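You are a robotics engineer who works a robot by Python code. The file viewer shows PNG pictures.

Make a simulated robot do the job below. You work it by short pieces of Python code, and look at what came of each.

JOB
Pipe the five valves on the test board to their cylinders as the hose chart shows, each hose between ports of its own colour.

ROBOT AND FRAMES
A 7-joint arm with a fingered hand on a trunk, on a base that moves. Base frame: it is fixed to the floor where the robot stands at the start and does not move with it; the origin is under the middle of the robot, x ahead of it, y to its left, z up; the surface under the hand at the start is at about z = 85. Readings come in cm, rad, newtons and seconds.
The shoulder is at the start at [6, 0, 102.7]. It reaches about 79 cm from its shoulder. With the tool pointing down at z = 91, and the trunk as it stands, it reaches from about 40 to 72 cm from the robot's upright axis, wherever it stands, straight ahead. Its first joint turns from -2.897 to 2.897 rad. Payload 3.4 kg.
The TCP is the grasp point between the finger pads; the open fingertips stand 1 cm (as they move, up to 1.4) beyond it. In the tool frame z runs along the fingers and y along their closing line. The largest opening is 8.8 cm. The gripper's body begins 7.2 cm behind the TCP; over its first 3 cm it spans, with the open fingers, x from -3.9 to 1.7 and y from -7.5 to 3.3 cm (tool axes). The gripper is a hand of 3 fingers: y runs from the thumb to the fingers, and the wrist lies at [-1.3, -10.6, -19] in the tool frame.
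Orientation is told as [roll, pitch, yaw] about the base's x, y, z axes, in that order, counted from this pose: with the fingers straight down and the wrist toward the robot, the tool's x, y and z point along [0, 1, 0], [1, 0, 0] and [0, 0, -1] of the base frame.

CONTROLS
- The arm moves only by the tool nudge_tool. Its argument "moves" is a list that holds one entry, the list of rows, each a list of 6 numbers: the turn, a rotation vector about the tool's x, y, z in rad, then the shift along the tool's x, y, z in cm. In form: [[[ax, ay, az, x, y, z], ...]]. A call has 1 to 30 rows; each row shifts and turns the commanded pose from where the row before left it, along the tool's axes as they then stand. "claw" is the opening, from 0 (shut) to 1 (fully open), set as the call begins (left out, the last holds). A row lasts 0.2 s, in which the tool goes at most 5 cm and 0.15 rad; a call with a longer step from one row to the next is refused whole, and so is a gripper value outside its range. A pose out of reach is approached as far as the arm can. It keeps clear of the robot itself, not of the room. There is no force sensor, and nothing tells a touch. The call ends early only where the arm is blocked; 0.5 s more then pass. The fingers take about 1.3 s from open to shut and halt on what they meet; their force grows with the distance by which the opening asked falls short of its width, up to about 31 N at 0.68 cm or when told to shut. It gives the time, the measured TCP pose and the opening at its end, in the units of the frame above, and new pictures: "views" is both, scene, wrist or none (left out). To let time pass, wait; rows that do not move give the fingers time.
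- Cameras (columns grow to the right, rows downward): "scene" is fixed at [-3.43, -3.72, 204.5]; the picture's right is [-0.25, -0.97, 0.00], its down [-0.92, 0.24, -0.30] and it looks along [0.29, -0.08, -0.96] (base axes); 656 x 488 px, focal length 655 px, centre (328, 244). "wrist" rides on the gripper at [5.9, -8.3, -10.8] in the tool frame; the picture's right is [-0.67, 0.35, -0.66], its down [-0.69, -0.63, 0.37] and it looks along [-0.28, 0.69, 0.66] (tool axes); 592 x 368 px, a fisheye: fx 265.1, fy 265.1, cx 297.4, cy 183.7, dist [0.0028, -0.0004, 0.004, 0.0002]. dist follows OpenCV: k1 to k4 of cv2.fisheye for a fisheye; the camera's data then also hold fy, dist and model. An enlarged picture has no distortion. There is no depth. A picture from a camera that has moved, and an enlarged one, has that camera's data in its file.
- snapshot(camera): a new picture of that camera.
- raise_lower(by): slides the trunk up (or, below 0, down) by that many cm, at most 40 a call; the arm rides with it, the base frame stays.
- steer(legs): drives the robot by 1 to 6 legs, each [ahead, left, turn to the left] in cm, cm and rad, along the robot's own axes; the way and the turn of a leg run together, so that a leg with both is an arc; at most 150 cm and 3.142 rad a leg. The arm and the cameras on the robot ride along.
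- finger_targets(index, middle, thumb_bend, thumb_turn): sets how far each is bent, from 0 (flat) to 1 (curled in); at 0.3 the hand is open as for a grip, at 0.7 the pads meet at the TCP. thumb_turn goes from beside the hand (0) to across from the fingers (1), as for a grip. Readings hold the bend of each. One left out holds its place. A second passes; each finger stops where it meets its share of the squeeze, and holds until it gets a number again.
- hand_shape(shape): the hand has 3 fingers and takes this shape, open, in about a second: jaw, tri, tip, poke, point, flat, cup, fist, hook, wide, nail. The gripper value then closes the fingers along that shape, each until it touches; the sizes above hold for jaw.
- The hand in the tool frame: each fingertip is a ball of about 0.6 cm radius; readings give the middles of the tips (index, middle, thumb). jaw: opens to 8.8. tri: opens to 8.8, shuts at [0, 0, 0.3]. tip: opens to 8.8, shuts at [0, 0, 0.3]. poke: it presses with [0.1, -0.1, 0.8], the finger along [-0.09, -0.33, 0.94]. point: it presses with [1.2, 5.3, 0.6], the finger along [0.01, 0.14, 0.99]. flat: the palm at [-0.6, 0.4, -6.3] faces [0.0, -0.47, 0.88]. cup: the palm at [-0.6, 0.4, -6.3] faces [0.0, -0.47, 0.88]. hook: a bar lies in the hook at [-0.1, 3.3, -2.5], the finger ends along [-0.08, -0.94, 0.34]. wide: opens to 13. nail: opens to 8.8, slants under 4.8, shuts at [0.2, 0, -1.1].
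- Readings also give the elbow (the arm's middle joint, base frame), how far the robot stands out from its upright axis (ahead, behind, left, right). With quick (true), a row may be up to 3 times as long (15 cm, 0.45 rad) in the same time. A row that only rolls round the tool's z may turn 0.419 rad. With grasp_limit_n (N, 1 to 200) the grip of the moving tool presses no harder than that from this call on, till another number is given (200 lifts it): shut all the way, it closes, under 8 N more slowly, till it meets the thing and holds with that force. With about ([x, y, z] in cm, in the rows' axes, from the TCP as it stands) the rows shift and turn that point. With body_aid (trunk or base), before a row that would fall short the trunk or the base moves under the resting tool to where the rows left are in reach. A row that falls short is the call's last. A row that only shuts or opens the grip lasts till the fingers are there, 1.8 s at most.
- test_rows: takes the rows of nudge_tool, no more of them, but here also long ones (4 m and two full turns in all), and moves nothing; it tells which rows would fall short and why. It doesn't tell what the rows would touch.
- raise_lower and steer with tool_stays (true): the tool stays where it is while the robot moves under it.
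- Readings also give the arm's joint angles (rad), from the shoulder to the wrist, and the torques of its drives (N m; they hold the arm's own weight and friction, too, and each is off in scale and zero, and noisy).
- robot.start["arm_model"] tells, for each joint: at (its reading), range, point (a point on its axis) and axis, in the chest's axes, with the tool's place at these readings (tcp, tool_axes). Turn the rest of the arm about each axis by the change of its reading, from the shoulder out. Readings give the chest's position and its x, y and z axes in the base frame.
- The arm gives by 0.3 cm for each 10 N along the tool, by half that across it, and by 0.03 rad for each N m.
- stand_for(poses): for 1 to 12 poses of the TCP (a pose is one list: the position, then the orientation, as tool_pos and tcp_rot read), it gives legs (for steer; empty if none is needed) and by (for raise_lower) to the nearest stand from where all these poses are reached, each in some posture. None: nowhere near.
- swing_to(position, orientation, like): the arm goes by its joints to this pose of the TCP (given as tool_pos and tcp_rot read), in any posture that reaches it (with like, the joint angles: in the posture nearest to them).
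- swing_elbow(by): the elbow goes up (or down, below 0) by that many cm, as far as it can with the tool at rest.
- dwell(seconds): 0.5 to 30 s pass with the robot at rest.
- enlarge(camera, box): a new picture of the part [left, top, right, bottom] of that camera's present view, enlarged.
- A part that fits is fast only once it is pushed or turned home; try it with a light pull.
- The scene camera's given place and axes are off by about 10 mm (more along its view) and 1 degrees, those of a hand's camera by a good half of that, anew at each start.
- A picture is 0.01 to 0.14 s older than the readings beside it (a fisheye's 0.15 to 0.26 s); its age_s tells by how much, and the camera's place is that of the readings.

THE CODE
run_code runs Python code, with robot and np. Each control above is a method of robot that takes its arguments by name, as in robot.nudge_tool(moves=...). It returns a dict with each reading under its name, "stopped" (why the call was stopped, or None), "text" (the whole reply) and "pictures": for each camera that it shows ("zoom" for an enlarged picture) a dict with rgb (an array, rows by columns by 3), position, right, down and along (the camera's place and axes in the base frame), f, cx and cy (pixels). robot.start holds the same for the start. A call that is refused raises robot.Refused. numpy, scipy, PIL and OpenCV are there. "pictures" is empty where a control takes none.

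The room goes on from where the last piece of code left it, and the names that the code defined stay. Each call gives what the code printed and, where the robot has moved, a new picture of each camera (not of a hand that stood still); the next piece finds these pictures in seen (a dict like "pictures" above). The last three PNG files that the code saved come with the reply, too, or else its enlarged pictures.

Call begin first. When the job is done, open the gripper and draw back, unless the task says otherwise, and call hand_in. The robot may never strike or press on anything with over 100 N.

Request:
begin()

```text
The code runs in /workdir/runs/start0.
time_s: 0.0
tool_pos: [39.44, -9.17, 110.49]
tcp_rot: [-0.001, 0.0, 0.0]
width: 8.75
shape: jaw
bend: [0.3, 0.3, 0.3, 0.97]
fingertips: [[0.53, 4.9, 0.21], [-0.9, 4.95, 0.27], [-0.04, -5.02, 0.15]]
joint angles: [0.136, -0.374, -0.22, 2.0, 0.176, 0.904, -0.433]
joint torques: [0.26, -2.64, 0.31, -5.06, 0.28, -0.31, 0.0]
elbow: [-0.59, 0.25, 128.28]
trunk travel left (down, up): [-50.0, 9.0]
robot x, y, heading: [0.06, -0.19, 0.0]
stands out: [45.9, 24.5, 24.0, 23.7]
chest position: [0.02, 0.0, 102.65]
chest axes: [[1.0, 0.0, 0.0007], [0.0, 1.0, -0.0004], [-0.0007, 0.0004, 1.0]]
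at 0 s; pictures: scene, wrist
```

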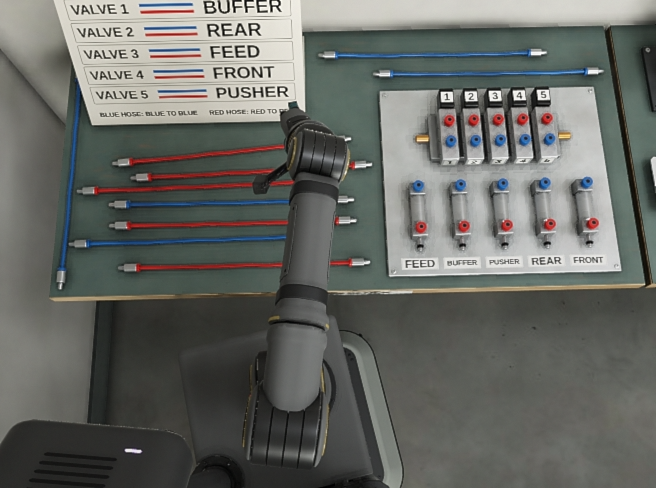

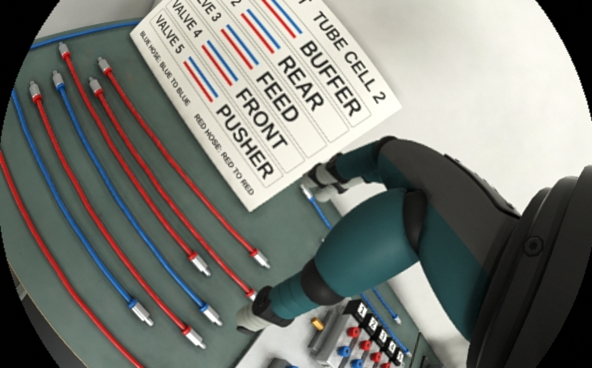

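```python
import json, time
print(robot.start.keys())
print(robot.start['arm_model'])
for k,v in robot.start['pictures'].items():
    print(k,{a:b for a,b in v.items() if a!='rgb'})
from PIL import Image
r=robot.enlarge(camera='scene',box=[370,70,640,290])
print({a:b for a,b in r['pictures']['zoom'].items() if a!='rgb'}, r['pictures']['zoom']['rgb'].shape)
r=robot.enlarge(camera='scene',box=[40,0,390,300])
```

```text
dict_keys(['stopped', 'text', 'time_s', 'tool_pos', 'tcp_rot', 'width', 'shape', 'bend', 'fingertips', 'joint angles', 'joint torques', 'elbow', 'trunk travel left (down, up)', 'robot x, y, heading', 'stands out', 'chest position', 'chest axes', 'pictures', 'arm_model'])
{'at': [0.13614, -0.37263, -0.21991, 2.00085, 0.17645, 0.90391, -0.43319], 'range': [[-2.86234, 2.86234], [-1.46608, 2.05949], [-2.56563, 2.56563], [0.03491, 2.56563], [-2.86234, 2.86234], [-2.00713, 2.00713], [-3.00197, 3.00197]], 'point': [[6.06, -0.04, -15.32], [6.07, -0.04, 0.03], [3.26, 0.34, 7.31], [-0.32, 0.07, 25.5], [9.17, -3.53, 28.25], [29.06, -10.49, 26.86], [33.27, -10.48, 21.27]], 'axis': [[-0.0007, 0.0004, -1.0], [0.1357, 0.9907, 0.0003], [-0.3601, 0.049, 0.9316], [0.3338, 0.9393, 0.0796], [0.942, -0.3292, -0.066], [0.3349, 0.9076, 0.253], [0.6011, 0.001, -0.7992]], 'slides': [False, False, False, False, False, False, False], 'tcp': [39.63, -9.2, 7.87], 'tool_axes': [[-0.0006, 1.0, 0.0008], [1.0, 0.0006, -0.001], [-0.001, 0.0008, -1.0]]}
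scene {'position': array([ -3.43,  -3.72, 204.5 ]), 'right': array([-0.2535, -0.9673,  0.    ]), 'down': array([-0.924 ,  0.2422, -0.2961]), 'along': array([ 0.2864, -0.0751, -0.9552]), 'f': 654.8, 'cx': 328.0, 'cy': 244.0, 'age_s': 0.086}
wrist {'position': array([ 31.25,  -3.18, 121.4 ]), 'right': array([ 0.3495, -0.6695,  0.6554]), 'down': array([-0.6293, -0.686 , -0.3652]), 'along': array([ 0.6941, -0.2848, -0.6611]), 'f': 265.1, 'cx': 297.4, 'cy': 183.7, 'fy': 265.1, 'dist': array([ 0.0028, -0.0004,  0.004 ,  0.0002]), 'model': 'fisheye', 'age_s': 0.176}
{'position': array([ -3.43,  -3.72, 204.5 ]), 'right': array([-0.2535, -0.9673,  0.    ]), 'down': array([-0.924 ,  0.2422, -0.2961]), 'along': array([ 0.2864, -0.0751, -0.9552]), 'f': 1452.5, 'cx': -64.6, 'cy': 386.0, 'age_s': 0.086} (488, 656, 3)
at 0 s; pictures: 002_zoom.png, 003_zoom.png
```

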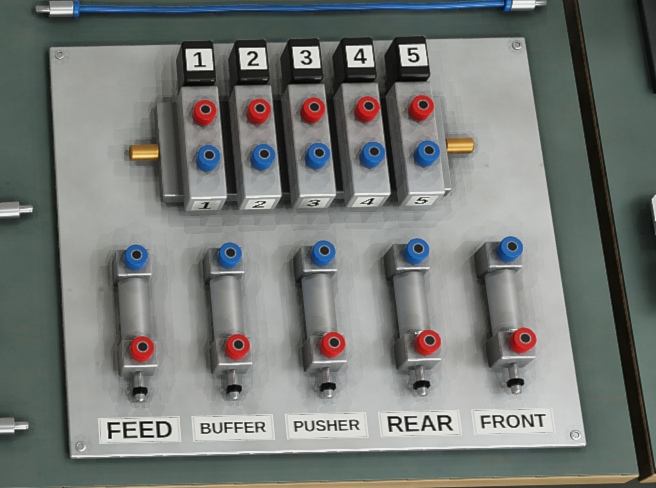

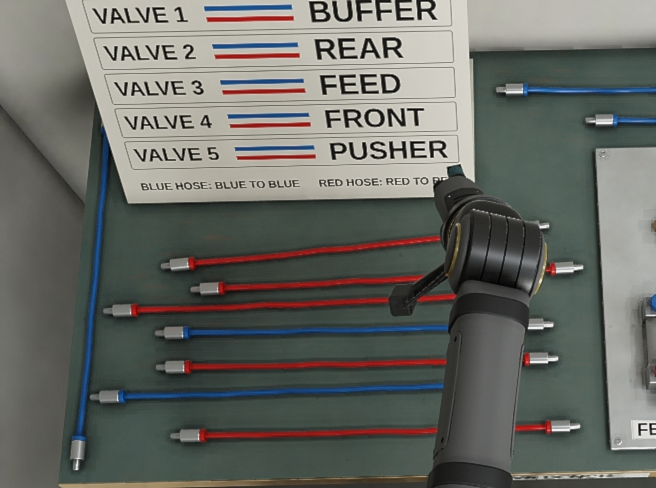

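```python
r=robot.enlarge(camera='scene',box=[60,140,170,222])
r=robot.enlarge(camera='scene',box=[410,80,520,162])
r=robot.enlarge(camera='wrist',box=[100,230,260,360])
print(r['text'])
```

```text
2.24 times; it has an f, cx and cy of its own
at 0 s; pictures: 004_zoom.png, 005_zoom.png, 006_zoom.png
```

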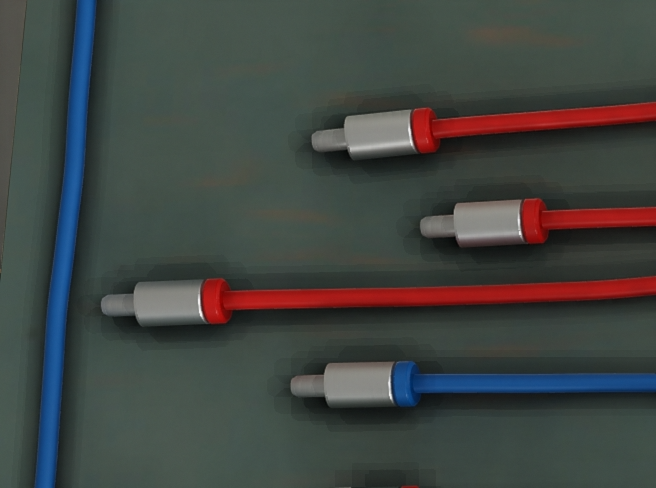

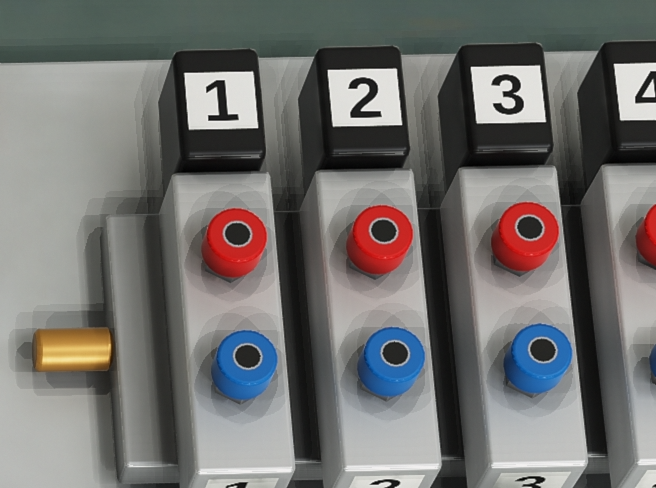

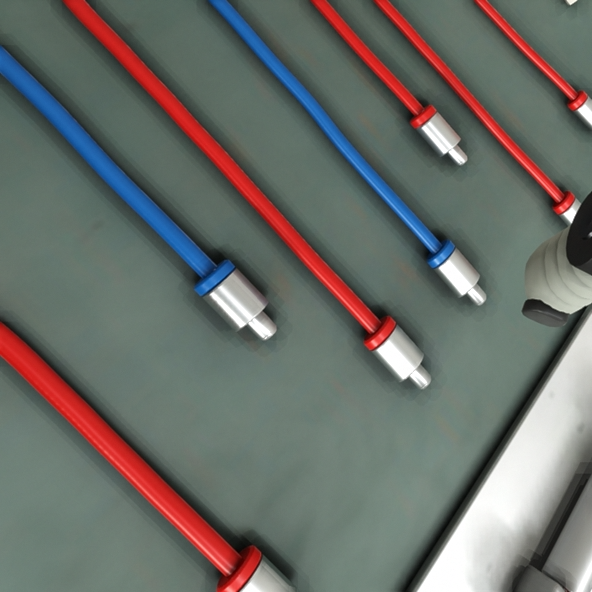

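```python
import cv2, pickle
from scipy.spatial.transform import Rotation as Rot
from scipy.optimize import least_squares
np.set_printoptions(precision=3,suppress=True,linewidth=150)
R0=np.array([[0,1,0],[1,0,0],[0,0,-1.]]).T
def rpy2R(r): return Rot.from_euler('xyz',r).as_matrix()@R0
def R2rpy(R): return Rot.from_matrix(R@R0.T).as_euler('xyz')
def unit(v): v=np.array(v,float); return v/np.linalg.norm(v)
SC=robot.start['pictures']['scene']
def ray0(c,u,v): return unit(c['right']*(u-c['cx'])/c['f']+c['down']*(v-c['cy'])/c['f']+c['along'])
def onz0(c,u,v,z):
    d=ray0(c,u,v); return c['position']+d*(z-c['position'][2])/d[2]
for n,(u,v,z) in dict(tableFL=(51,297,85),tableFR=(643,284,85),tableBR=(604,26,85),tableB=(305,32,85),bFL=(388,275,86),bFR=(621,270,86),bBL=(379,91,86),bBR=(592,86,86),v1r=(449,119,92),v5r=(547,117,92),v1b=(451,139,92),c1b=(418,186,90),c1r=(422,227,90),c5b=(588,182,90),c5r=(593,223,90),
  chartL=(91,125,85),chartR=(303,121,85),
  b1a=(318,55,85.7),b1b=(548,52,85.7),b2a=(373,74,85.7),b2b=(604,71,85.7),b3a=(61,290,85.7),r1a=(112,163,85.7),r1b=(353,139,85.7),r2a=(130,178,85.7),r2b=(373,164,85.7),r3a=(77,191,85.7),b4a=(108,205,85.7),b4b=(355,198,85.7),r4a=(108,226,85.7),r4b=(357,220,85.7),b5a=(68,244,85.7),r5a=(117,268,85.7),r5b=(371,262,85.7)).items():
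    print(n,onz0(SC,u,v,z))
print(robot.start['text'])
```

```text
tableFL [35.483 39.447 85.   ]
tableFR [  9.831 -68.258  85.   ]
tableBR [ 64.531 -82.323  85.   ]
tableB [ 79.237 -20.343  85.   ]
bFL [ 23.398 -22.337  86.   ]
bFR [ 13.271 -64.788  86.   ]
bBL [ 61.11  -31.409  86.   ]
bBR [ 51.164 -73.919  86.   ]
v1r [ 48.64  -41.286  92.   ]
v5r [ 44.292 -59.557  92.   ]
v1b [ 44.527 -40.361  92.   ]
c1b [ 37.663 -32.008  90.   ]
c1r [ 29.681 -30.335  90.   ]
c5b [ 30.313 -63.259  90.   ]
c5r [ 22.412 -61.15   90.   ]
chartL [68.965 26.903 85.   ]
chartR [ 58.958 -14.834  85.   ]
b1a [ 72.649 -21.509  85.7  ]
b1b [ 61.165 -68.171  85.7  ]
b2a [ 65.398 -31.374  85.7  ]
b2b [ 53.963 -77.794  85.7  ]
b3a [36.112 37.22  85.7  ]
r1a [59.208 23.96  85.7  ]
r1b [ 52.178 -23.465  85.7  ]
r2a [55.137 21.056 85.7  ]
r2b [ 45.933 -25.846  85.7  ]
r3a [55.044 31.501 85.7  ]
b4a [50.626 26.117 85.7  ]
b4b [ 39.907 -20.503  85.7  ]
r4a [46.366 26.792 85.7  ]
r4b [ 35.448 -19.674  85.7  ]
b5a [44.709 34.709 85.7  ]
r5a [37.671 26.467 85.7  ]
r5b [ 26.704 -19.994  85.7  ]
time_s: 0.0
tool_pos: [39.44, -9.17, 110.49]
tcp_rot: [-0.001, 0.0, 0.0]
width: 8.75
shape: jaw
bend: [0.3, 0.3, 0.3, 0.97]
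fingertips: [[0.53, 4.9, 0.21], [-0.9, 4.95, 0.27], [-0.04, -5.02, 0.15]]
joint angles: [0.136, -0.374, -0.22, 2.0, 0.176, 0.904, -0.433]
joint torques: [0.26, -2.64, 0.31, -5.06, 0.28, -0.31, 0.0]
elbow: [-0.59, 0.25, 128.28]
trunk travel left (down, up): [-50.0, 9.0]
robot x, y, heading: [0.06, -0.19, 0.0]
stands out: [45.9, 24.5, 24.0, 23.7]
chest position: [0.02, 0.0, 102.65]
chest axes: [[1.0, 0.0, 0.0007], [0.0, 1.0, -0.0004], [-0.0007, 0.0004, 1.0]]
at 0 s; pictures: none, as the robot has not moved
```

```python
lib=r'''
import numpy as np, cv2, pickle, time
from PIL import Image
from scipy.spatial.transform import Rotation as Rot
from scipy.optimize import least_squares
AM=robot.start['arm_model']
Q0=np.array(AM['at']); QR=np.array(AM['range']); JP=np.array(AM['point']); JA=np.array([unit(a) for a in AM['axis']])
TCP0=np.array(AM['tcp']); TA0=Rot.from_matrix(np.array(AM['tool_axes']).T).as_matrix()
Z=np.array([0,0,1.])
def rv(v): return cv2.Rodrigues(np.array(v,float).reshape(3,1))[0]
def lg(R): return Rot.from_matrix(R).as_rotvec()
def Rz(a): return rv([0,0,a])
def fk(q,full=False):
    R=np.eye(3); t=np.zeros(3); P=[];A=[]
    for i in range(7):
        P.append(R@JP[i]+t); A.append(R@JA[i])
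        Ri=rv(JA[i]*(q[i]-Q0[i])); t=t+R@(JP[i]-Ri@JP[i]); R=R@Ri
    if full: return R@TCP0+t,R@TA0,np.array(P),np.array(A)
    return R@TCP0+t,R@TA0
class St: pass
S=St()
def upd(r):
    if 'tool_pos' in r:
        S.r=r; S.p=np.array(r['tool_pos']); S.R=rpy2R(r['tcp_rot']); S.q=np.array(r['joint angles']); S.w=r['width']
        S.cp=np.array(r['chest position']); S.cR=np.array(r['chest axes']).T; S.tips=np.array(r['fingertips'])
    if r.get('stopped'): print('STOPPED:',r['stopped'])
    return r
def stat():
    print('t',S.r['time_s'],'p',S.p,'rpy',S.r['tcp_rot'],'w',S.w,'q',S.q,'chest',S.cp,'base',S.r['robot x, y, heading'])
def rows_between(p0,Ra,p1,Rb,vs=2.5,ws=0.1,n=None):
    w=lg(Ra.T@Rb); d=np.array(p1)-p0
    if n is None: n=max(1,int(np.ceil(max(np.linalg.norm(d)/vs,np.linalg.norm(w)/ws))))
    rows=[]
    for i in range(n):
        Ri=Ra@rv(w*i/n)
        rows.append([float(x) for x in list(w/n)+list(Ri.T@d/n)])
    return rows
def run_rows(rows,**kw):
    for i in range(0,len(rows),30):
        r=upd(robot.nudge_tool(moves=[rows[i:i+30]],**kw))
        if r.get('stopped'): return r
    return r
def go(p,R=None,vs=2.5,ws=0.1,**kw):
    if R is None: R=S.R
    r=run_rows(rows_between(S.p,S.R,np.array(p,float),R,vs,ws),**kw)
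    e=np.linalg.norm(S.p-p); a=np.linalg.norm(lg(S.R.T@R))
    if e>0.4 or a>0.03: print('go err',S.p-p,a)
    return r
'''
exec(lib); open('lib1.py','w').write(lib)
upd(robot.start)
p,R=fk(S.q); print(S.cp+S.cR@p, S.p)
pt=S.p+np.array([0,-10,6]); Rt=Rz(-0.4)@S.R
r=go(pt,Rt); stat(); print(pt, R2rpy(Rt)); print(r['text'])
p,R=fk(S.q); print(S.cp+S.cR@p, S.p)
```

```text
[ 39.643  -9.208 110.63 ] [ 39.44  -9.17 110.49]
t 2.2 p [ 39.6  -19.12 116.5 ] rpy [-0.002, 0.001, -0.397] w 8.76 q [ 0.288 -0.215 -0.258  1.672  0.049  1.04  -0.173] chest [  0.03  -0.01 102.65] base [0.06, -0.19, 0.0]
[ 39.44 -19.17 116.49] [-0.001 -0.    -0.4  ]
time_s: 2.2
tool_pos: [39.6, -19.12, 116.5]
tcp_rot: [-0.002, 0.001, -0.397]
width: 8.76
shape: jaw
bend: [0.3, 0.3, 0.3, 0.97]
fingertips: [[0.53, 4.9, 0.21], [-0.9, 4.95, 0.27], [-0.04, -5.02, 0.15]]
joint angles: [0.288, -0.215, -0.258, 1.672, 0.049, 1.04, -0.173]
joint torques: [0.26, -3.46, 0.39, -5.21, 0.18, -0.36, 0.02]
elbow: [3.36, -0.43, 128.85]
joints allow a turn about the tool's z of: [1.92, -1.571]
trunk travel left (down, up): [-50.0, 9.0]
robot x, y, heading: [0.06, -0.19, 0.0]
stands out: [45.5, 24.5, 24.0, 23.7]
chest position: [0.03, -0.01, 102.65]
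chest axes: [[1.0, 0.0, 0.0006], [0.0, 1.0, -0.0003], [-0.0006, 0.0003, 1.0]]
[ 39.858 -19.171 116.554] [ 39.6  -19.12 116.5 ]
at 2 s; pictures: scene, wrist
```

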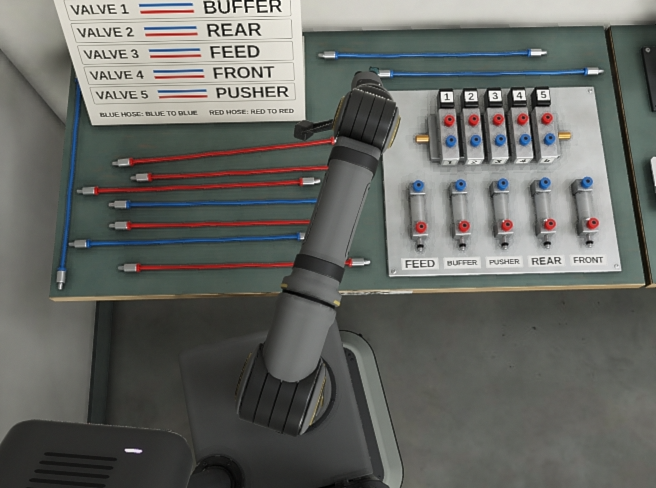

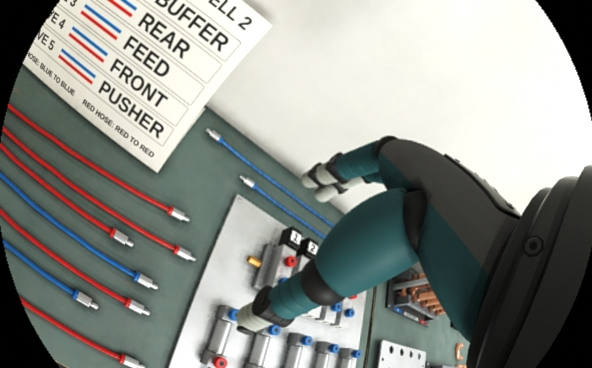

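```python
lib2=r'''
TH=np.radians(-13.4); RT=Rz(TH)
def T2B(p): return RT@np.array(p,float)
def B2T(p): return RT.T@np.array(p,float)
def Rins(phi,th):
    """plug axis (cos th,0,sin th) points down; fingers lean toward table azimuth phi (deg)"""
    ph=np.radians(phi)+TH; c,s=np.cos(np.radians(th)),np.sin(np.radians(th))
    h=np.array([np.cos(ph),np.sin(ph),0]); z=c*h-s*Z; x=-s*h-c*Z
    return np.array([x,np.cross(z,x),z]).T
def Rpick(d,th):
    d=unit(d); up=unit(Z-d*(Z@d)); c,s=np.cos(np.radians(th)),np.sin(np.radians(th))
    z=s*d-c*up; x=c*d+s*up
    return np.array([x,np.cross(z,x),z]).T
def ik(p,R,q0,cp=None,cR=None,it=60,qpref=None):
    cp=S.cp if cp is None else cp; cR=S.cR if cR is None else cR
    pt=cR.T@(np.array(p)-cp); Rt=cR.T@R; q=np.array(q0,float)
    for k in range(it):
        t,Rc,P,A=fk(q,True)
        e=np.r_[(pt-t)/30,lg(Rt@Rc.T)]
        if np.linalg.norm(e)<1e-3 and k>3: break
        J=np.vstack([np.cross(A,t-P).T/30,A.T])
        Jp=J.T@np.linalg.inv(J@J.T+1e-3*np.eye(6))
        dq=Jp@e
        mid=QR.mean(1); hr=(QR[:,1]-QR[:,0])/2
        g=-0.1*((q-mid)/hr)**5
        if qpref is not None: g=g+0.1*(qpref-q)
        if k<it-10: dq=dq+(np.eye(7)-Jp@J)@g
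        dq*=min(1,0.3/(np.abs(dq).max()+1e-9))
        q=np.clip(q+dq,QR[:,0],QR[:,1])
    t,Rc,P,A=fk(q,True)
    return q,np.linalg.norm(pt-t),np.linalg.norm(lg(Rt@Rc.T)),cp+P@cR.T
def test(p,R):
    r=robot.test_rows(moves=[rows_between(S.p,S.R,np.array(p,float),R,vs=15,ws=0.3)])
    return r['text']
def save(img,name): Image.fromarray(np.ascontiguousarray(img)).save(name)
'''
exec(lib2); open('lib2.py','w').write(lib2)
cands=[((42,-30,108),-90,90),((42,-36,106),-90,60),((45,-36,106),-110,45),((42,-36,108),-50,50),((46,-30,108),-135,60),((40,-42,110),-70,100)]
for p,ph,th in cands:
    R=Rins(ph,th); q,e,a,P=ik(T2B(p),R,S.q); print(p,ph,th,q,round(e,2),round(a,3),'elbow',B2T(P[3]),'wrist',B2T(P[5]))
print(test(T2B(cands[0][0]),Rins(-90,90)))
r=go(T2B(cands[0][0]),Rins(-90,90)); stat()
```

```text
(42, -30, 108) -90 90 [ 0.544  0.339 -0.766  1.413  0.834  1.203 -1.21 ] 0.0 0.001 elbow [ 15.68   -4.256 126.417] wrist [ 31.405 -31.254 126.979]
(42, -36, 106) -90 60 [ 0.51   0.202 -0.648  1.667  0.598  0.594 -1.42 ] 0.0 0.0 elbow [ 12.987  -2.78  127.64 ] wrist [ 31.41  -27.604 123.069]
(45, -36, 106) -110 45 [ 0.437  0.259 -0.441  1.664 -0.751  0.473  0.037] 0.0 0.0 elbow [ 15.131  -2.021 127.051] wrist [ 39.334 -20.61  120.32 ]
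(42, -36, 108) -50 50 [ 0.539  0.391 -0.939  1.53   1.253  1.211 -2.481] 0.0 0.0 elbow [ 16.36   -4.815 125.985] wrist [ 26.669 -34.196 123.353]
(46, -30, 108) -135 60 [ 0.46   0.32  -0.267  1.412 -0.651  0.976  0.399] 0.01 0.001 elbow [ 16.793  -2.062 126.352] wrist [ 44.439 -16.576 125.07 ]
(40, -42, 110) -70 100 [ 1.366  1.118 -0.694  0.035  1.459  1.964 -1.122] 5.24 0.052 elbow [ 14.393 -21.814 111.691] wrist [ 27.306 -45.85  126.923]
every row is in reach
fingertips at the last pose, as now bent (base frame): [[38.7, -39.6, 107.8], [38.5, -41.0, 107.7], [29.0, -37.8, 107.9]]
t 4.6 p [ 33.93 -39.08 107.97] rpy [0.004, -0.006, -0.237] w 8.76 q [ 0.641  0.321 -0.637  1.407  0.791  1.18  -1.185] chest [  0.03  -0.04 102.65] base [0.06, -0.19, 0.0]
at 5 s; pictures: scene, wrist
```

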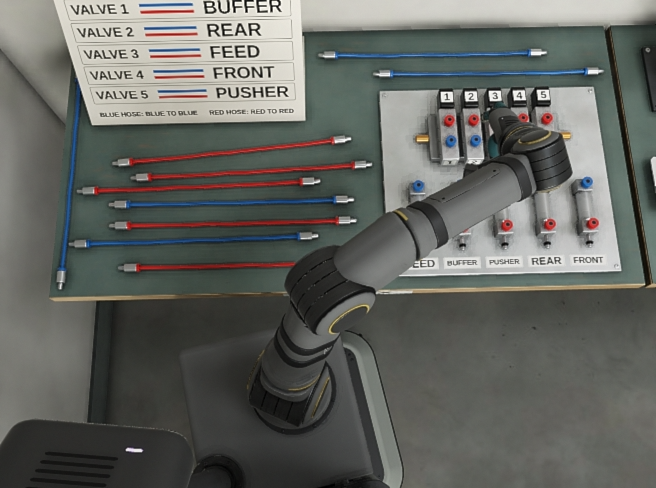

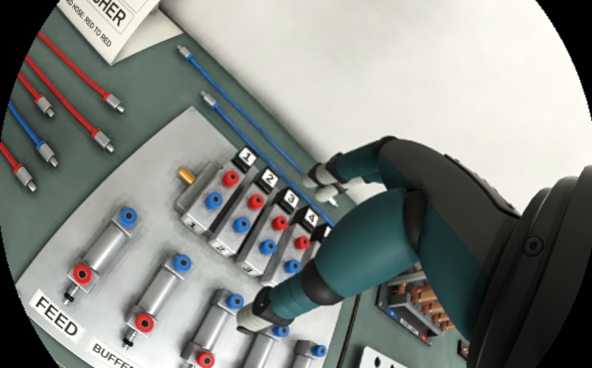

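```python
lib3=r'''
CAL=dict(wp=np.zeros(3),wr=np.zeros(3),sp=np.zeros(3),sr=np.zeros(3))
def mkcam(pic,kind):
    M=Rot.from_matrix(np.array([pic['right'],pic['down'],pic['along']]).T).as_matrix()
    return dict(kind=kind,M0=M,c0=np.array(pic['position']),f=pic['f'],cx=pic['cx'],cy=pic['cy'],fish=pic.get('model')=='fisheye',dist=pic.get('dist'),rgb=pic['rgb'],p=S.p.copy(),R=S.R.copy())
def pose(c,cal=None):
    cal=cal or CAL
    if c['kind']=='scene': return c['c0']+cal['sp'], rv(cal['sr'])@c['M0']
    R=c['R']; return c['c0']+R@cal['wp'], rv(R@cal['wr'])@c['M0']
def proj(c,X,cal=None):
    o,M=pose(c,cal); Y=(np.atleast_2d(X)-o)@M
    if c['fish']:
        r=np.hypot(Y[:,0],Y[:,1])+1e-12; t=np.arctan2(r,Y[:,2]); k=c['dist']
        td=t*(1+k[0]*t**2+k[1]*t**4+k[2]*t**6+k[3]*t**8); uv=Y[:,:2]*(td/r)[:,None]
    else: uv=Y[:,:2]/Y[:,2:]
    uv=uv*c['f']+[c['cx'],c['cy']]
    return uv[0] if np.ndim(X)==1 else uv
def ray(c,uv,cal=None):
    o,M=pose(c,cal); x=(np.array(uv,float)-[c['cx'],c['cy']])/c['f']
    if c['fish']:
        td=np.linalg.norm(x)+1e-12; t=td; k=c['dist']
        for _ in range(8): t=td/(1+k[0]*t**2+k[1]*t**4+k[2]*t**6+k[3]*t**8)
        d=np.r_[x/td*np.sin(t),np.cos(t)]
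    else: d=unit(np.r_[x,1])
    return o,M@d
def onz(c,uv,z):
    o,d=ray(c,uv); return o+d*(z-o[2])/d[2]
def tri(obs):
    A=np.zeros((3,3)); b=np.zeros(3)
    rs=[ray(c,uv) for c,uv in obs]
    for o,d in rs: P=np.eye(3)-np.outer(d,d); A+=P; b+=P@o
    X=np.linalg.solve(A,b)
    return X,[float(np.linalg.norm(np.cross(X-o,d))) for o,d in rs]
def snap(kind):
    r=upd(robot.snapshot(camera=kind)); return mkcam(r['pictures'][kind],kind)
def zoom(kind,box):
    r=upd(robot.enlarge(camera=kind,box=[int(round(b)) for b in box])); return mkcam(r['pictures']['zoom'],kind)
def zoomat(c,X,half):
    u,v=proj(c,X); H,W=c['rgb'].shape[:2]
    hv=half*(488/656 if c['kind']=='scene' else 1)
    u=np.clip(u,half,W-half); v=np.clip(v,hv,H-hv)
    return zoom(c['kind'],[u-half,v-hv,u+half,v+hv])
'''
exec(lib3); open('lib3.py','w').write(lib3)
r=robot.snapshot(camera='wrist'); print(r.keys()); print(r['text'])
W=snap('wrist'); Sc=snap('scene')
z1=zoom('wrist',[200,160,290,250]); print(z1['f'],z1['cx'],z1['cy'],z1['rgb'].shape)
z2=zoom('scene',[280,120,390,202]); z3=zoom('scene',[280,195,390,277])
```

```text
dict_keys(['stopped', 'text', 'taken', 'pictures'])
taken
1619.5 636.8 155.0 (592, 592, 3)
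at 5 s; pictures: 015_zoom.png, 016_zoom.png, 017_zoom.png
```

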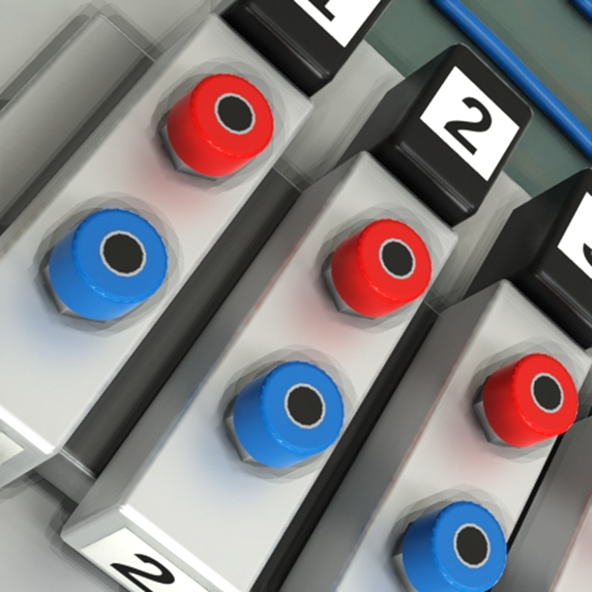

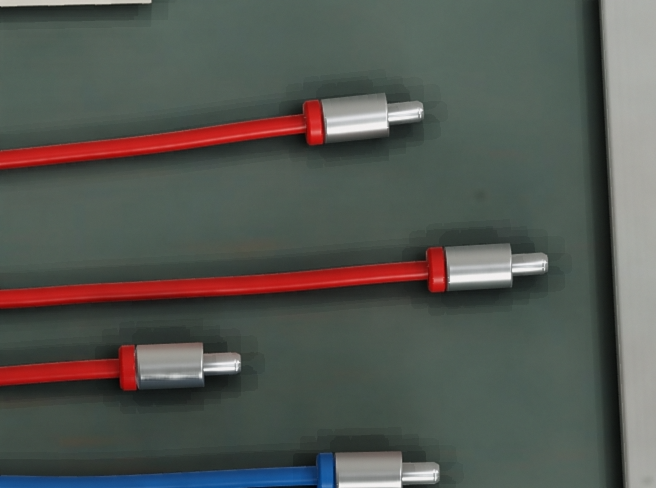

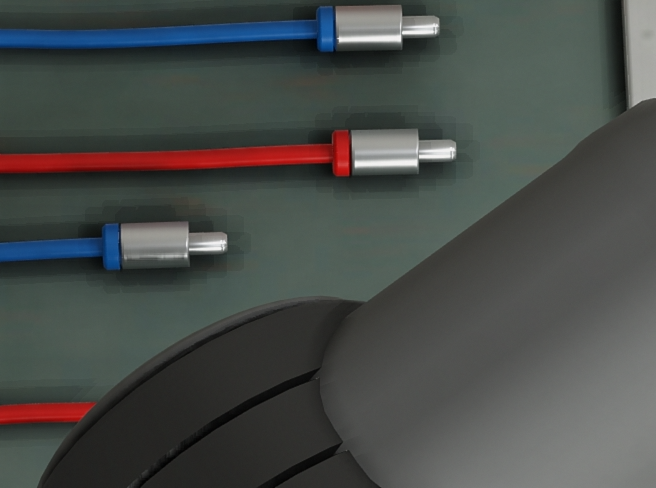

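```python
lib4=r'''
def colmask(img):
    f=img.astype(float); r,g,b=f[...,0],f[...,1],f[...,2]
    red=(r>1.8*g)&(r>1.8*b)&(r>60); blue=(b>1.9*r)&(b>1.15*g)&(b>70)
    return red,blue
def holes(c):
    img=c['rgb']; f=cv2.GaussianBlur(img,(0,0),0.7); red,blue=colmask(f)
    m=(f.max(2)<88).astype(np.uint8); n,lab,st,cen=cv2.connectedComponentsWithStats(m); out=[]
    H,Wd=m.shape
    for i in range(1,n):
        x,y,w,h,a=st[i]
        if a<40 or w>200 or h>200 or x<4 or y<4 or x+w>Wd-4 or y+h>H-4: continue
        ys,xs=np.nonzero(lab==i); P=np.c_[xs,ys].astype(float); mu=P.mean(0); C=np.cov(P.T); ev,V=np.linalg.eigh(C)
        if ev[0]<=0: continue
        ax=2*np.sqrt(ev)
        if abs(a/(np.pi*ax[0]*ax[1])-1)>0.025 or ax[0]/ax[1]<0.25: continue
        t=np.linspace(0,2*np.pi,40,endpoint=False); ring=mu+(np.c_[np.cos(t),np.sin(t)]*ax*1.75)@V.T
        ring=np.clip(np.round(ring).astype(int),0,[Wd-1,H-1])
        fr=red[ring[:,1],ring[:,0]].mean(); fb=blue[ring[:,1],ring[:,0]].mean()
        if max(fr,fb)>0.75: out.append(('r' if fr>fb else 'b',mu+0.5,ax))
    return out
def light(c): return {k:v for k,v in c.items() if k!='rgb'}
def scan_ports(kind,names=None,half=None):
    c=snap(kind); H,Wd=c['rgb'].shape[:2]; half=half or (48 if kind=='wrist' else 55)
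    todo=[n for n in (names or PORT) if 10<proj(c,PORT[n])[0]<Wd-10 and 10<proj(c,PORT[n])[1]<H-10]; got={}
    while todo:
        n0=todo.pop(0)
        try: z=zoomat(c,PORT[n0],half)
        except robot.Refused as e: continue
        hs=holes(z); hh,ww=z['rgb'].shape[:2]
        for n in list(PORT):
            u=proj(z,PORT[n])
            if 50<u[0]<ww-50 and 50<u[1]<hh-50 and n in todo: todo.remove(n)
            for col,mu,ax in hs:
                if col==n[-1] and n not in got:
                    o,d=ray(z,mu)
                    if np.linalg.norm(np.cross(PORT[n]-o,d))<TOL: got[n]=(light(z),mu,ax)
    return got
'''
exec(lib4); open('lib4.py','w').write(lib4)
print(holes(z1))
S0=mkcam(robot.start['pictures']['scene'],'scene')
for k,uv,w in [('v1r',(449.5,119),0),('v1b',(451.3,139.5),1)]:
    hs=sorted([h for h in holes(z1) if h[0]==k[-1]],key=lambda h:h[1][0])
    X,e=tri([(S0,uv),(z1,hs[0][1])]); print(k,B2T(X),e)
for k,uv,uw in [('c1b',(418,186),(128.5,215)),('c1r',(422,227),(81.5,274))]:
    X,e=tri([(S0,uv),(W,uw)]); print(k,B2T(X),e)
save(np.zeros((8,8,3),np.uint8),'blank.png')
```

```text
[('r', array([235.089, 113.726]), array([14.586, 18.926])), ('b', array([123.092, 253.59 ]), array([17.567, 20.735])), ('r', array([397.327, 258.787]), array([13.513, 17.694])), ('r', array([547.186, 392.808]), array([12.404, 17.121])), ('b', array([305.063, 405.969]), array([16.284, 19.455])), ('b', array([471.936, 545.666]), array([14.727, 18.827]))]
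v1r [ 58.829 -29.017  87.272] [1.0507375121164366, 1.0507375121164315]
v1b [ 53.834 -28.982  87.767] [1.1111787409904221, 1.1111787409904244]
c1b [ 41.004 -21.618  96.15 ] [0.5517228295920419, 0.551722829591747]
c1r [ 34.098 -21.857  95.236] [0.07786660901326997, 0.07786660901321277]
at 5 s; pictures: blank.png
```

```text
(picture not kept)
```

```python
PORT={}
a=B2T(onz(W,(231,178.5),92)); b=B2T(onz(W,(214.5,199),92)); c1=B2T(onz(W,(128.5,215),90)); c2=B2T(onz(W,(81.5,274),90)); print(a,b,c1,c2)
for i in range(5):
    PORT[f'v{i+1}r']=T2B([56.6,-28.6-4.6*i,92]); PORT[f'v{i+1}b']=T2B([52.3,-28.6-4.6*i,92])
    PORT[f'c{i+1}b']=T2B([43.7,-22.1-8.05*i,90]); PORT[f'c{i+1}r']=T2B([35.6,-22.1-8.05*i,90])
TOL=2.1
OBS=[]
def collect():
    g=scan_ports('wrist'); OBS.append(g); print(sorted(g))
collect()
for p,ph,th in [((45,-36,106),-110,45),((46,-30,108),-135,60)]:
    R=Rins(ph,th); print(test(T2B(p),R)[:200]); go(T2B(p),R); stat(); collect()
save(np.zeros((8,8,3),np.uint8),'blank.png')
```

```text
[ 54.138 -27.384  92.   ] [ 50.234 -27.381  92.   ] [ 42.302 -21.222  90.   ] [ 34.124 -21.431  90.   ]
['c1b', 'c1r', 'c2b', 'c2r', 'c3b', 'c3r', 'c4b', 'c5b', 'v1b', 'v1r', 'v2b', 'v2r', 'v3b', 'v3r', 'v4b', 'v4r']
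every row is in reach
fingertips at the last pose, as now bent (base frame): [[39.6, -47.8, 105.5], [39.1, -48.8, 106.4], [31.1, -42.6, 106.0]]
t 7.0 p [ 35.49 -45.36 105.94] rpy [-0.786, 0.004, -0.583] w 8.76 q [-0.054  0.414 -1.072  1.663 -0.182  0.391 -0.368] chest [  0.04  -0.03 102.65] base [0.06, -0.19, 0.0]
['c2b', 'c3r', 'c4b', 'c4r', 'c5b', 'v1b', 'v1r', 'v2b', 'v2r', 'v3b', 'v3r', 'v4b', 'v4r', 'v5b', 'v5r']
every row is in reach
fingertips at the last pose, as now bent (base frame): [[40.5, -43.8, 107.6], [39.5, -44.5, 108.3], [35.0, -35.6, 108.0]]
t 9.4 p [ 37.64 -39.81 108.17] rpy [-0.528, -0.007, -1.02] w 8.76 q [-0.155  0.553 -1.183  1.419 -0.058  0.869  0.065] chest [  0.06  -0.02 102.65] base [0.06, -0.19, 0.0]
['c1r', 'c5b', 'v2r', 'v3b', 'v3r', 'v4b', 'v4r', 'v5r']
at 9 s; pictures: scene, wrist, blank.png
```

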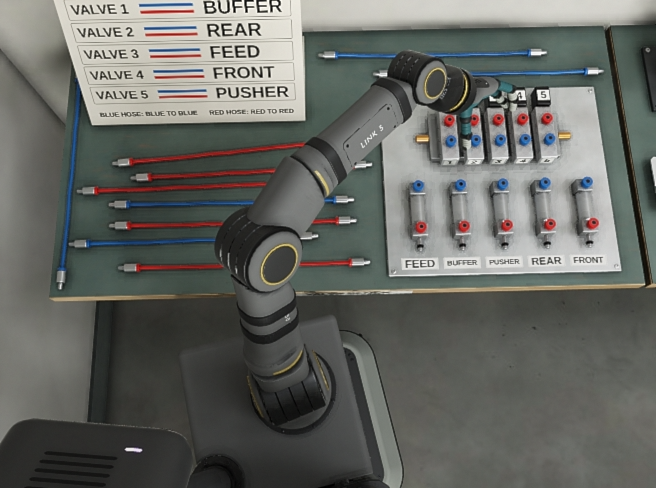

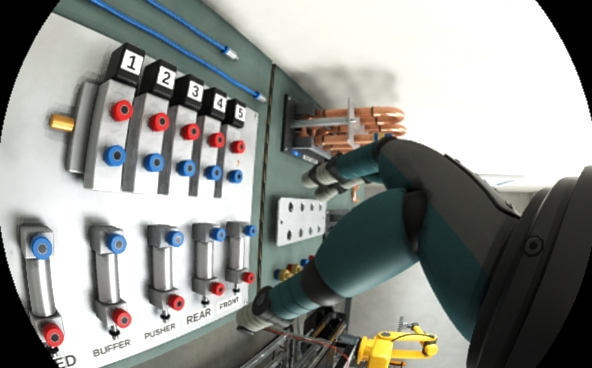

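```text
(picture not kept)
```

```python
lib5=r'''
def holes(c):
    img=c['rgb']; f=cv2.GaussianBlur(img,(0,0),0.7); red,blue=colmask(f); g=f.max(2); H,Wd=g.shape; cand=[]
    for thr in (50,65,80,95,110,125,140):
        m=(g<thr).astype(np.uint8); n,lab,st,cen=cv2.connectedComponentsWithStats(m)
        for i in range(1,n):
            x,y,w,h,a=st[i]
            if a<40 or w>200 or h>200 or x<4 or y<4 or x+w>Wd-4 or y+h>H-4: continue
            ys,xs=np.nonzero(lab[y:y+h,x:x+w]==i); P=np.c_[xs+x,ys+y].astype(float); mu=P.mean(0); C=np.cov(P.T); ev,V=np.linalg.eigh(C)
            if ev[0]<=0: continue
            ax=2*np.sqrt(ev)
            if abs(a/(np.pi*ax[0]*ax[1])-1)>0.02 or ax[0]/ax[1]<0.2: continue
            t=np.linspace(0,2*np.pi,40,endpoint=False); ring=mu+(np.c_[np.cos(t),np.sin(t)]*ax*1.75)@V.T
            ring=np.clip(np.round(ring).astype(int),0,[Wd-1,H-1]); px=f[ring[:,1],ring[:,0]].astype(float)
            fr=(px[:,0]>1.35*px[:,2]).mean(); fb=(px[:,2]>1.35*px[:,0]).mean()
            if max(fr,fb)>0.75: cand.append(('r' if fr>fb else 'b',mu+0.5,ax))
    out=[]
    while cand:
        g0=[k for k in cand if np.linalg.norm(k[1]-cand[0][1])<6]; cand=[k for k in cand if np.linalg.norm(k[1]-g0[0][1])>=6]
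        out.append((g0[0][0],np.median([k[1] for k in g0],0),np.median([k[2] for k in g0],0)))
    return out
def blank(): pass
'''
exec(lib5); open('lib5.py','w').write(lib5)
OBS.pop(); collect()
SOBS=scan_ports('scene'); print(sorted(SOBS))
for p,ph,th in [((47,-40,103),-135,45),((40,-42,103),-90,45),((42,-38,106),-50,50),((38,-34,104),-80,75)]:
    R=Rins(ph,th); t=test(T2B(p),R); print(t[:120])
    if t.startswith('every'): go(T2B(p),R); stat(); collect()
save(np.zeros((8,8,3),np.uint8),'blank.png')
```

```text
['c1b', 'c1r', 'c2b', 'c2r', 'c4b', 'c5b', 'v2r', 'v3b', 'v3r', 'v4b', 'v4r', 'v5r']
['c1b', 'c1r', 'c2b', 'c2r', 'c3b', 'c3r', 'c4b', 'c4r', 'c5b', 'c5r', 'v1b', 'v1r', 'v2b', 'v2r', 'v3b', 'v3r', 'v4b', 'v4r', 'v5b', 'v5r']
every row is in reach
fingertips at the last pose, as now bent (base frame): [[39.2, -53.8, 102.3], [38.4, -54.5, 103.2]
t 11.0 p [ 36.45 -49.8  102.79] rpy [-0.778, 0.004, -1.017] w 8.76 q [ 0.19   0.894 -1.073  1.168 -0.005  0.775 -0.03 ] chest [ -0.04  -0.04 102.73] base [0.06, -0.19, 0.0]
['c3b', 'c4b', 'c4r', 'c5b', 'v2b', 'v2r', 'v3b', 'v3r', 'v4b', 'v4r', 'v5b', 'v5r']
every row is in reach
fingertips at the last pose, as now bent (base frame): [[34.0, -51.0, 102.6], [33.9, -52.1, 103.5]
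t 13.1 p [ 29.05 -50.14 103.13] rpy [-0.789, -0.001, -0.237] w 8.76 q [ 1.328  0.232  0.201  1.778  0.483  0.195 -1.625] chest [ -0.08  -0.05 102.73] base [0.06, -0.19, 0.0]
['c2b', 'c3b', 'c3r', 'c4b', 'c4r', 'c5b', 'c5r', 'v1b', 'v2b', 'v2r', 'v3b', 'v3r', 'v4b', 'v4r', 'v5b', 'v5r']
every row is in reach
fingertips at the last pose, as now bent (base frame): [[36.5, -44.2, 105.4], [37.1, -45.2, 106.3]
t 15.6 p [ 32.2  -46.74 105.86] rpy [-0.694, 0.006, 0.467] w 8.76 q [ 1.679  0.391  0.501  1.473  0.724  0.915 -2.306] chest [ -0.09  -0.06 102.73] base [0.06, -0.19, 0.0]
['c1b', 'c1r', 'c2b', 'c2r', 'c3b', 'c3r', 'c4b', 'c4r', 'c5b', 'c5r', 'v1b', 'v1r', 'v2b', 'v2r', 'v3b', 'v3r', 'v4b', 'v4r', 'v5b', 'v5r']
every row is in reach
fingertips at the last pose, as now bent (base frame): [[34.0, -41.7, 103.8], [34.0, -43.0, 104.0]
t 17.5 p [ 29.17 -41.74 104.15] rpy [-0.257, -0.005, -0.061] w 8.76 q [ 1.548  0.222  0.353  1.625  0.552  0.892 -1.508] chest [ -0.09  -0.05 102.73] base [0.06, -0.19, 0.0]
['c1b', 'c1r', 'c2b', 'c2r', 'c3b', 'c3r', 'c4b', 'c4r', 'v1b', 'v1r', 'v2b', 'v2r', 'v3b', 'v3r', 'v4b', 'v4r', 'v5b', 'v5r']
at 17 s; pictures: scene, wrist, blank.png
```

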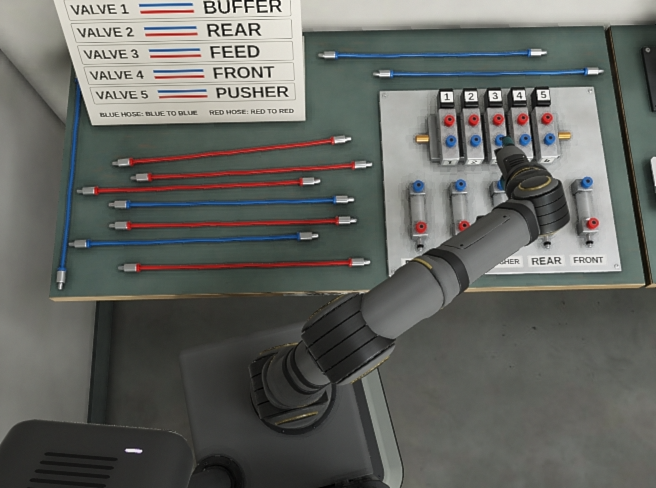

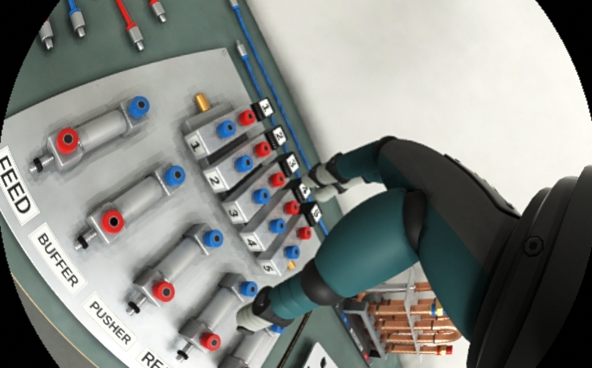

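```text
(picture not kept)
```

```python
names=list(PORT)
def unpack(x):
    cal=dict(wp=x[0:3],wr=x[3:6],sp=x[6:9],sr=x[9:12]); P=x[12:72].reshape(20,3); D=x[72:].reshape(-1,6); return cal,P,D
def res(x,show=False):
    cal,P,D=unpack(x); out=[]
    for j,g in enumerate(OBS):
        cj=dict(cal); cj['wp']=cal['wp']+D[j,:3]; cj['wr']=cal['wr']+D[j,3:]; e=[]
        for n,(c,mu,ax) in g.items(): e.append(proj(c,P[names.index(n)],cj)-mu)
        e=np.array(e); out+=list(e.ravel()/0.5)
        if show: print(j,'rms',np.sqrt((e**2).mean()),np.abs(e).max(),D[j])
    e=np.array([proj(c,P[names.index(n)],cal)-mu for n,(c,mu,ax) in SOBS.items()]); out+=list(e.ravel()/0.5)
    if show: print('scene',np.sqrt((e**2).mean()))
    out+=list((D/[.07,.07,.07,.003,.003,.003]).ravel())+list(cal['wp']/0.6)+list(cal['wr']/0.012)+list(cal['sp']/1.2)+list(cal['sr']/0.02)
    return np.array(out)
x0=np.r_[np.zeros(12),np.array([PORT[n] for n in names]).ravel(),np.zeros(6*len(OBS))]
sol=least_squares(res,x0,loss='soft_l1',x_scale='jac',max_nfev=40)
res(sol.x,True); cal,P,D=unpack(sol.x); print(cal)
for n,p in zip(names,P): print(n,B2T(p))
cov=np.linalg.inv(sol.jac.T@sol.jac); print(np.sqrt(np.diag(cov))[:18])
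rad=[ax[1]/c['f']*((P[names.index(n)]-pose(c,cal)[0])@pose(c,cal)[1][:,2]) for g in OBS for n,(c,mu,ax) in g.items()]
print(np.percentile(rad,[5,25,50,75]))
```

```text
0 rms 0.30389112832310927 0.8309547423619392 [-0.152  0.181 -0.147 -0.005 -0.001  0.003]
1 rms 0.17646462039571115 0.5069558166221668 [ 0.093  0.577  0.094 -0.001  0.007  0.005]
2 rms 0.363529516711558 0.7986147443406253 [ 0.273  0.563 -0.237 -0.006  0.009  0.003]
3 rms 0.28219134597387135 0.6610980931718018 [ 0.326  0.935 -0.004  0.001  0.01   0.001]
4 rms 0.19671540257580947 0.45635376378447745 [0.172 0.208 0.369 0.006 0.001 0.006]
5 rms 0.32568729627563797 1.1187527218878017 [-0.072 -0.393  0.136  0.006 -0.002  0.002]
6 rms 0.3659531088474865 1.2188744358663826 [-0.136 -0.052  0.195 -0.004 -0.017 -0.01 ]
scene 0.6268601295236818
{'wp': array([0.053, 0.196, 0.123]), 'wr': array([-0.001, -0.001,  0.003]), 'sp': array([-1.136,  0.994,  1.605]), 'sr': array([0.001, 0.009, 0.017])}
v1r [ 56.068 -27.903  90.86 ]
v1b [ 51.658 -27.969  90.884]
c1b [ 43.015 -21.453  89.412]
c1r [ 34.704 -21.588  89.391]
v2r [ 56.124 -32.689  90.902]
v2b [ 51.724 -32.754  90.914]
c2b [ 43.141 -29.558  89.437]
c2r [ 34.84  -29.685  89.37 ]
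v3r [ 56.221 -37.49   90.903]
v3b [ 51.825 -37.548  90.906]
c3b [ 43.286 -37.677  89.428]
c3r [ 34.969 -37.814  89.369]
v4r [ 56.321 -42.294  90.898]
v4b [ 51.928 -42.351  90.894]
c4b [ 43.461 -45.844  89.367]
c4r [ 35.114 -45.989  89.323]
v5r [ 56.418 -47.099  90.895]
v5b [ 52.031 -47.161  90.877]
c5b [ 43.623 -54.043  89.328]
c5r [ 35.23  -54.092  89.362]
[0.333 0.279 0.255 0.005 0.004 0.006 0.869 0.88  1.569 0.005 0.005 0.007 0.306 0.372 0.499 0.252 0.359 0.495]
[0.397 0.406 0.427 0.513]
at 17 s; pictures: none, as the robot has not moved
```

```python
def grid(g):
    u0,v0,ang,pv,dv,zv,ucb,dc,pc,zc,vc=g; P={}
    for i in range(5):
        k=i-2
        P[f'v{i+1}b']=[0,-pv*k,zv]; P[f'v{i+1}r']=[dv,-pv*k,zv]
        P[f'c{i+1}b']=[-ucb,vc-pc*k,zc]; P[f'c{i+1}r']=[-ucb-dc,vc-pc*k,zc]
    return {n:T2B(Rz(ang)@np.array(p)+[u0,v0,0]) for n,p in P.items()}
def res2(x,sp=0.1,sr=0.004,show=False):
    cal=dict(wp=x[0:3],wr=x[3:6],sp=x[6:9],sr=x[9:12]); P=grid(x[12:23]); D=x[23:].reshape(-1,6); out=[]
    for j,g in enumerate(OBS):
        cj=dict(cal); cj['wp']=cal['wp']+D[j,:3]; cj['wr']=cal['wr']+D[j,3:]
        e=np.array([proj(c,P[n],cj)-mu for n,(c,mu,ax) in g.items()]); out+=list(e.ravel()/0.5)
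        if show: print(j,'rms %.2f %.2f'%(np.sqrt((e**2).mean()),np.abs(e).max()),D[j],'world',B2T(list(g.values())[0][0]['R']@D[j,:3]))
    e=np.array([proj(c,P[n],cal)-mu for n,(c,mu,ax) in SOBS.items()]); out+=list(e.ravel()/0.5)
    if show: print('scene',np.sqrt((e**2).mean()))
    out+=list((D/([sp]*3+[sr]*3)).ravel())+list(cal['wp']/0.8)+list(cal['wr']/0.015)+list(cal['sp']/1.2)+list(cal['sr']/0.02)
    return np.array(out)
x0=np.r_[np.zeros(12),[51.8,-37.5,0.02,4.8,4.4,90.9,8.5,8.3,8.1,89.4,0],np.zeros(6*len(OBS))]
sol=least_squares(res2,x0,x_scale='jac',max_nfev=60); res2(sol.x,show=True); print(sol.x[:12],sol.x[12:23],sol.cost)
print(np.sqrt(np.diag(np.linalg.inv(sol.jac.T@sol.jac)))[:23])
```

```text
0 rms 0.20 0.35 [ 0.038  0.036 -0.016  0.002  0.003  0.001] world [0.036 0.038 0.016]
1 rms 0.15 0.32 [-0.062  0.047 -0.048  0.001  0.003  0.003] world [ 0.041 -0.025  0.078]
2 rms 0.11 0.23 [-0.004  0.028 -0.013 -0.001  0.     0.002] world [ 0.022 -0.017  0.014]
3 rms 0.15 0.36 [-0.003  0.     0.063  0.002  0.002  0.002] world [-0.032 -0.033 -0.042]
4 rms 0.11 0.24 [ 0.107  0.037 -0.06   0.003  0.001  0.004] world [ 0.038  0.118 -0.033]
5 rms 0.10 0.24 [-0.095 -0.048 -0.071 -0.001  0.002  0.001] world [-0.019 -0.052  0.116]
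6 rms 0.24 0.56 [ 0.022 -0.096  0.142 -0.005 -0.013 -0.013] world [-0.091 -0.031 -0.144]
scene 0.06008353181550932
[ 0.183  0.265 -0.238 -0.    -0.001 -0.003  0.781  0.147 -0.516  0.004  0.019  0.023] [ 51.113 -36.564   0.024   4.645   4.236  91.78    8.279   8.08    7.878  90.368   0.002] 30.62227304363977
[0.158 0.135 0.123 0.003 0.002 0.004 0.386 0.411 0.656 0.001 0.002 0.004 0.093 0.085 0.004 0.034 0.031 0.235 0.061 0.059 0.058 0.243 0.004]
at 17 s; pictures: none, as the robot has not moved
```

```python
def full(y): return np.r_[y[:12],y[12:15],4.6,4.2,y[15],8.2,8.0,7.8,y[15]-1.4,0,y[16:]]
y0=np.r_[sol.x[:15],sol.x[17],sol.x[23:]]
s2=least_squares(lambda y:res2(full(y),0.08,0.005),y0,x_scale='jac',max_nfev=80); X=full(s2.x); res2(X,show=True); print(X[:12],X[12:23],s2.cost)
print(np.sqrt(np.diag(np.linalg.inv(s2.jac.T@s2.jac)))[:16])
CAL=dict(wp=X[0:3].copy(),wr=X[3:6].copy(),sp=X[6:9].copy(),sr=X[9:12].copy()); PORT=grid(X[12:23])
TH=TH+X[14]; RT=Rz(TH); print(np.degrees(TH))
for n in PORT: print(n,B2T(PORT[n]))
rad=[ax[1]/c['f']*((PORT[n]-pose(c)[0])@pose(c)[1][:,2]) for n,(c,mu,ax) in SOBS.items()]; print('hole r',np.median(rad))
pickle.dump((CAL,PORT,TH),open('cal.pkl','wb'))
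TOL=1.0
Sc=snap('scene')
# hose ends by scene camera
ends=dict(b1a=(318,55),b1b=(548,52),b2a=(373,74),b2b=(604,71),b3a=(61,290),r1a=(112,163),r1b=(352,139),r2a=(130,178),r2b=(373,164),r3a=(77,191),r3b=(321,181),b4a=(108,205),b4b=(355,199),r4a=(108,226),r4b=(357,220),b5a=(68,244),b5b=(319,235),r5a=(117,268),r5b=(371,262))
E={k:B2T(onz(Sc,v,85.7)) for k,v in ends.items()}
for k in ['b1','b2','r1','r2','r3','b4','r4','b5','r5']: print(k,E[k+'a'],E[k+'b'],np.linalg.norm(E[k+'a']-E[k+'b']))
print(E['b3a'])
for n,uv in dict(FL=(51,297),FR=(643,284),BR=(604,26),chL=(91,125),chR=(303,121),bFL=(388,275),bBR=(592,86)).items(): print(n,B2T(onz(Sc,uv,85)))
# table height from plug tip seen by both cameras
for uw,us in [((162,20),(373,164)),((138,48),(355,199))]:
    Wc=snap('wrist'); print(B2T(onz(Wc,uw,85.7)),B2T(onz(Sc,us,85.7)))
```

```text
0 rms 0.20 0.40 [ 0.041  0.027 -0.029  0.002  0.003  0.001] world [0.027 0.041 0.03 ]
1 rms 0.17 0.38 [-0.068  0.031 -0.025  0.     0.004  0.003] world [ 0.019 -0.039  0.066]
2 rms 0.12 0.26 [-0.012  0.053  0.024 -0.001  0.     0.002] world [ 0.022 -0.054 -0.015]
3 rms 0.17 0.38 [-0.01  -0.043  0.032  0.002  0.002  0.002] world [-0.051  0.009 -0.015]
4 rms 0.16 0.34 [ 0.117  0.067 -0.08   0.002  0.002  0.004] world [ 0.068  0.139 -0.027]
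5 rms 0.10 0.23 [-0.085 -0.065 -0.045 -0.002  0.002  0.001] world [-0.026 -0.069  0.089]
6 rms 0.26 0.56 [ 0.016 -0.068  0.121 -0.005 -0.013 -0.013] world [-0.064 -0.027 -0.121]
scene 0.03434754322039081
[ 0.007  0.349 -0.212 -0.002 -0.001 -0.005  1.    -0.421 -1.335  0.004  0.019  0.025] [ 51.063 -36.573   0.026   4.6     4.2    92.039   8.2     8.      7.8    90.639   0.   ] 30.782410173841463
[0.087 0.094 0.099 0.003 0.002 0.004 0.253 0.228 0.159 0.001 0.001 0.004 0.068 0.07  0.004 0.112]
-11.91414624422469
v1b [ 50.097 -28.685  92.039]
v1r [ 54.297 -28.685  92.039]
c1b [ 41.897 -22.285  90.639]
c1r [ 33.897 -22.285  90.639]
v2b [ 50.097 -33.285  92.039]
v2r [ 54.297 -33.285  92.039]
c2b [ 41.897 -30.085  90.639]
c2r [ 33.897 -30.085  90.639]
v3b [ 50.097 -37.885  92.039]
v3r [ 54.297 -37.885  92.039]
c3b [ 41.897 -37.885  90.639]
c3r [ 33.897 -37.885  90.639]
v4b [ 50.097 -42.485  92.039]
v4r [ 54.297 -42.485  92.039]
c4b [ 41.897 -45.685  90.639]
c4r [ 33.897 -45.685  90.639]
v5b [ 50.097 -47.085  92.039]
v5r [ 54.297 -47.085  92.039]
c5b [ 41.897 -53.485  90.639]
c5r [ 33.897 -53.485  90.639]
hole r 0.3882220615092432
b1 [72.522 -4.304 85.7  ] [ 72.115 -51.232  85.7  ] 46.930413737764255
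b2 [ 67.906 -15.319  85.7  ] [ 67.491 -62.042  85.7  ] 46.725016083770605
r1 [49.715 36.034 85.7  ] [ 53.691 -10.596  85.7  ] 46.799683919686814
r2 [46.514 32.363 85.7  ] [ 48.316 -14.481  85.7  ] 46.878601790106984
r3 [44.083 42.331 85.7  ] [45.031 -4.346 85.7  ] 46.68612189339714
b4 [41.103 36.209 85.7  ] [ 41.208 -10.745  85.7  ] 46.95485884500417
r4 [36.909 35.918 85.7  ] [ 36.992 -10.975  85.7  ] 46.893217060476154
b5 [33.553 43.138 85.7  ] [34.203 -3.746 85.7  ] 46.889311801912214
r5 [28.713 33.69  85.7  ] [ 28.749 -13.274  85.7  ] 46.963286887009694
[24.8   43.661 85.7  ]
FL [23.687 45.665 85.   ]
FR [ 23.554 -63.351  85.   ]
BR [ 78.411 -63.868  85.   ]
chL [58.265 40.989 85.   ]
chR [58.149 -1.035 85.   ]
bFL [ 26.369 -16.371  85.   ]
bBR [ 64.556 -59.482  85.   ]
[54.063 -9.724 85.7  ] [ 48.316 -14.481  85.7  ]
[ 48.209 -13.536  85.7  ] [ 41.208 -10.745  85.7  ]
at 17 s; pictures: none, as the robot has not moved
```

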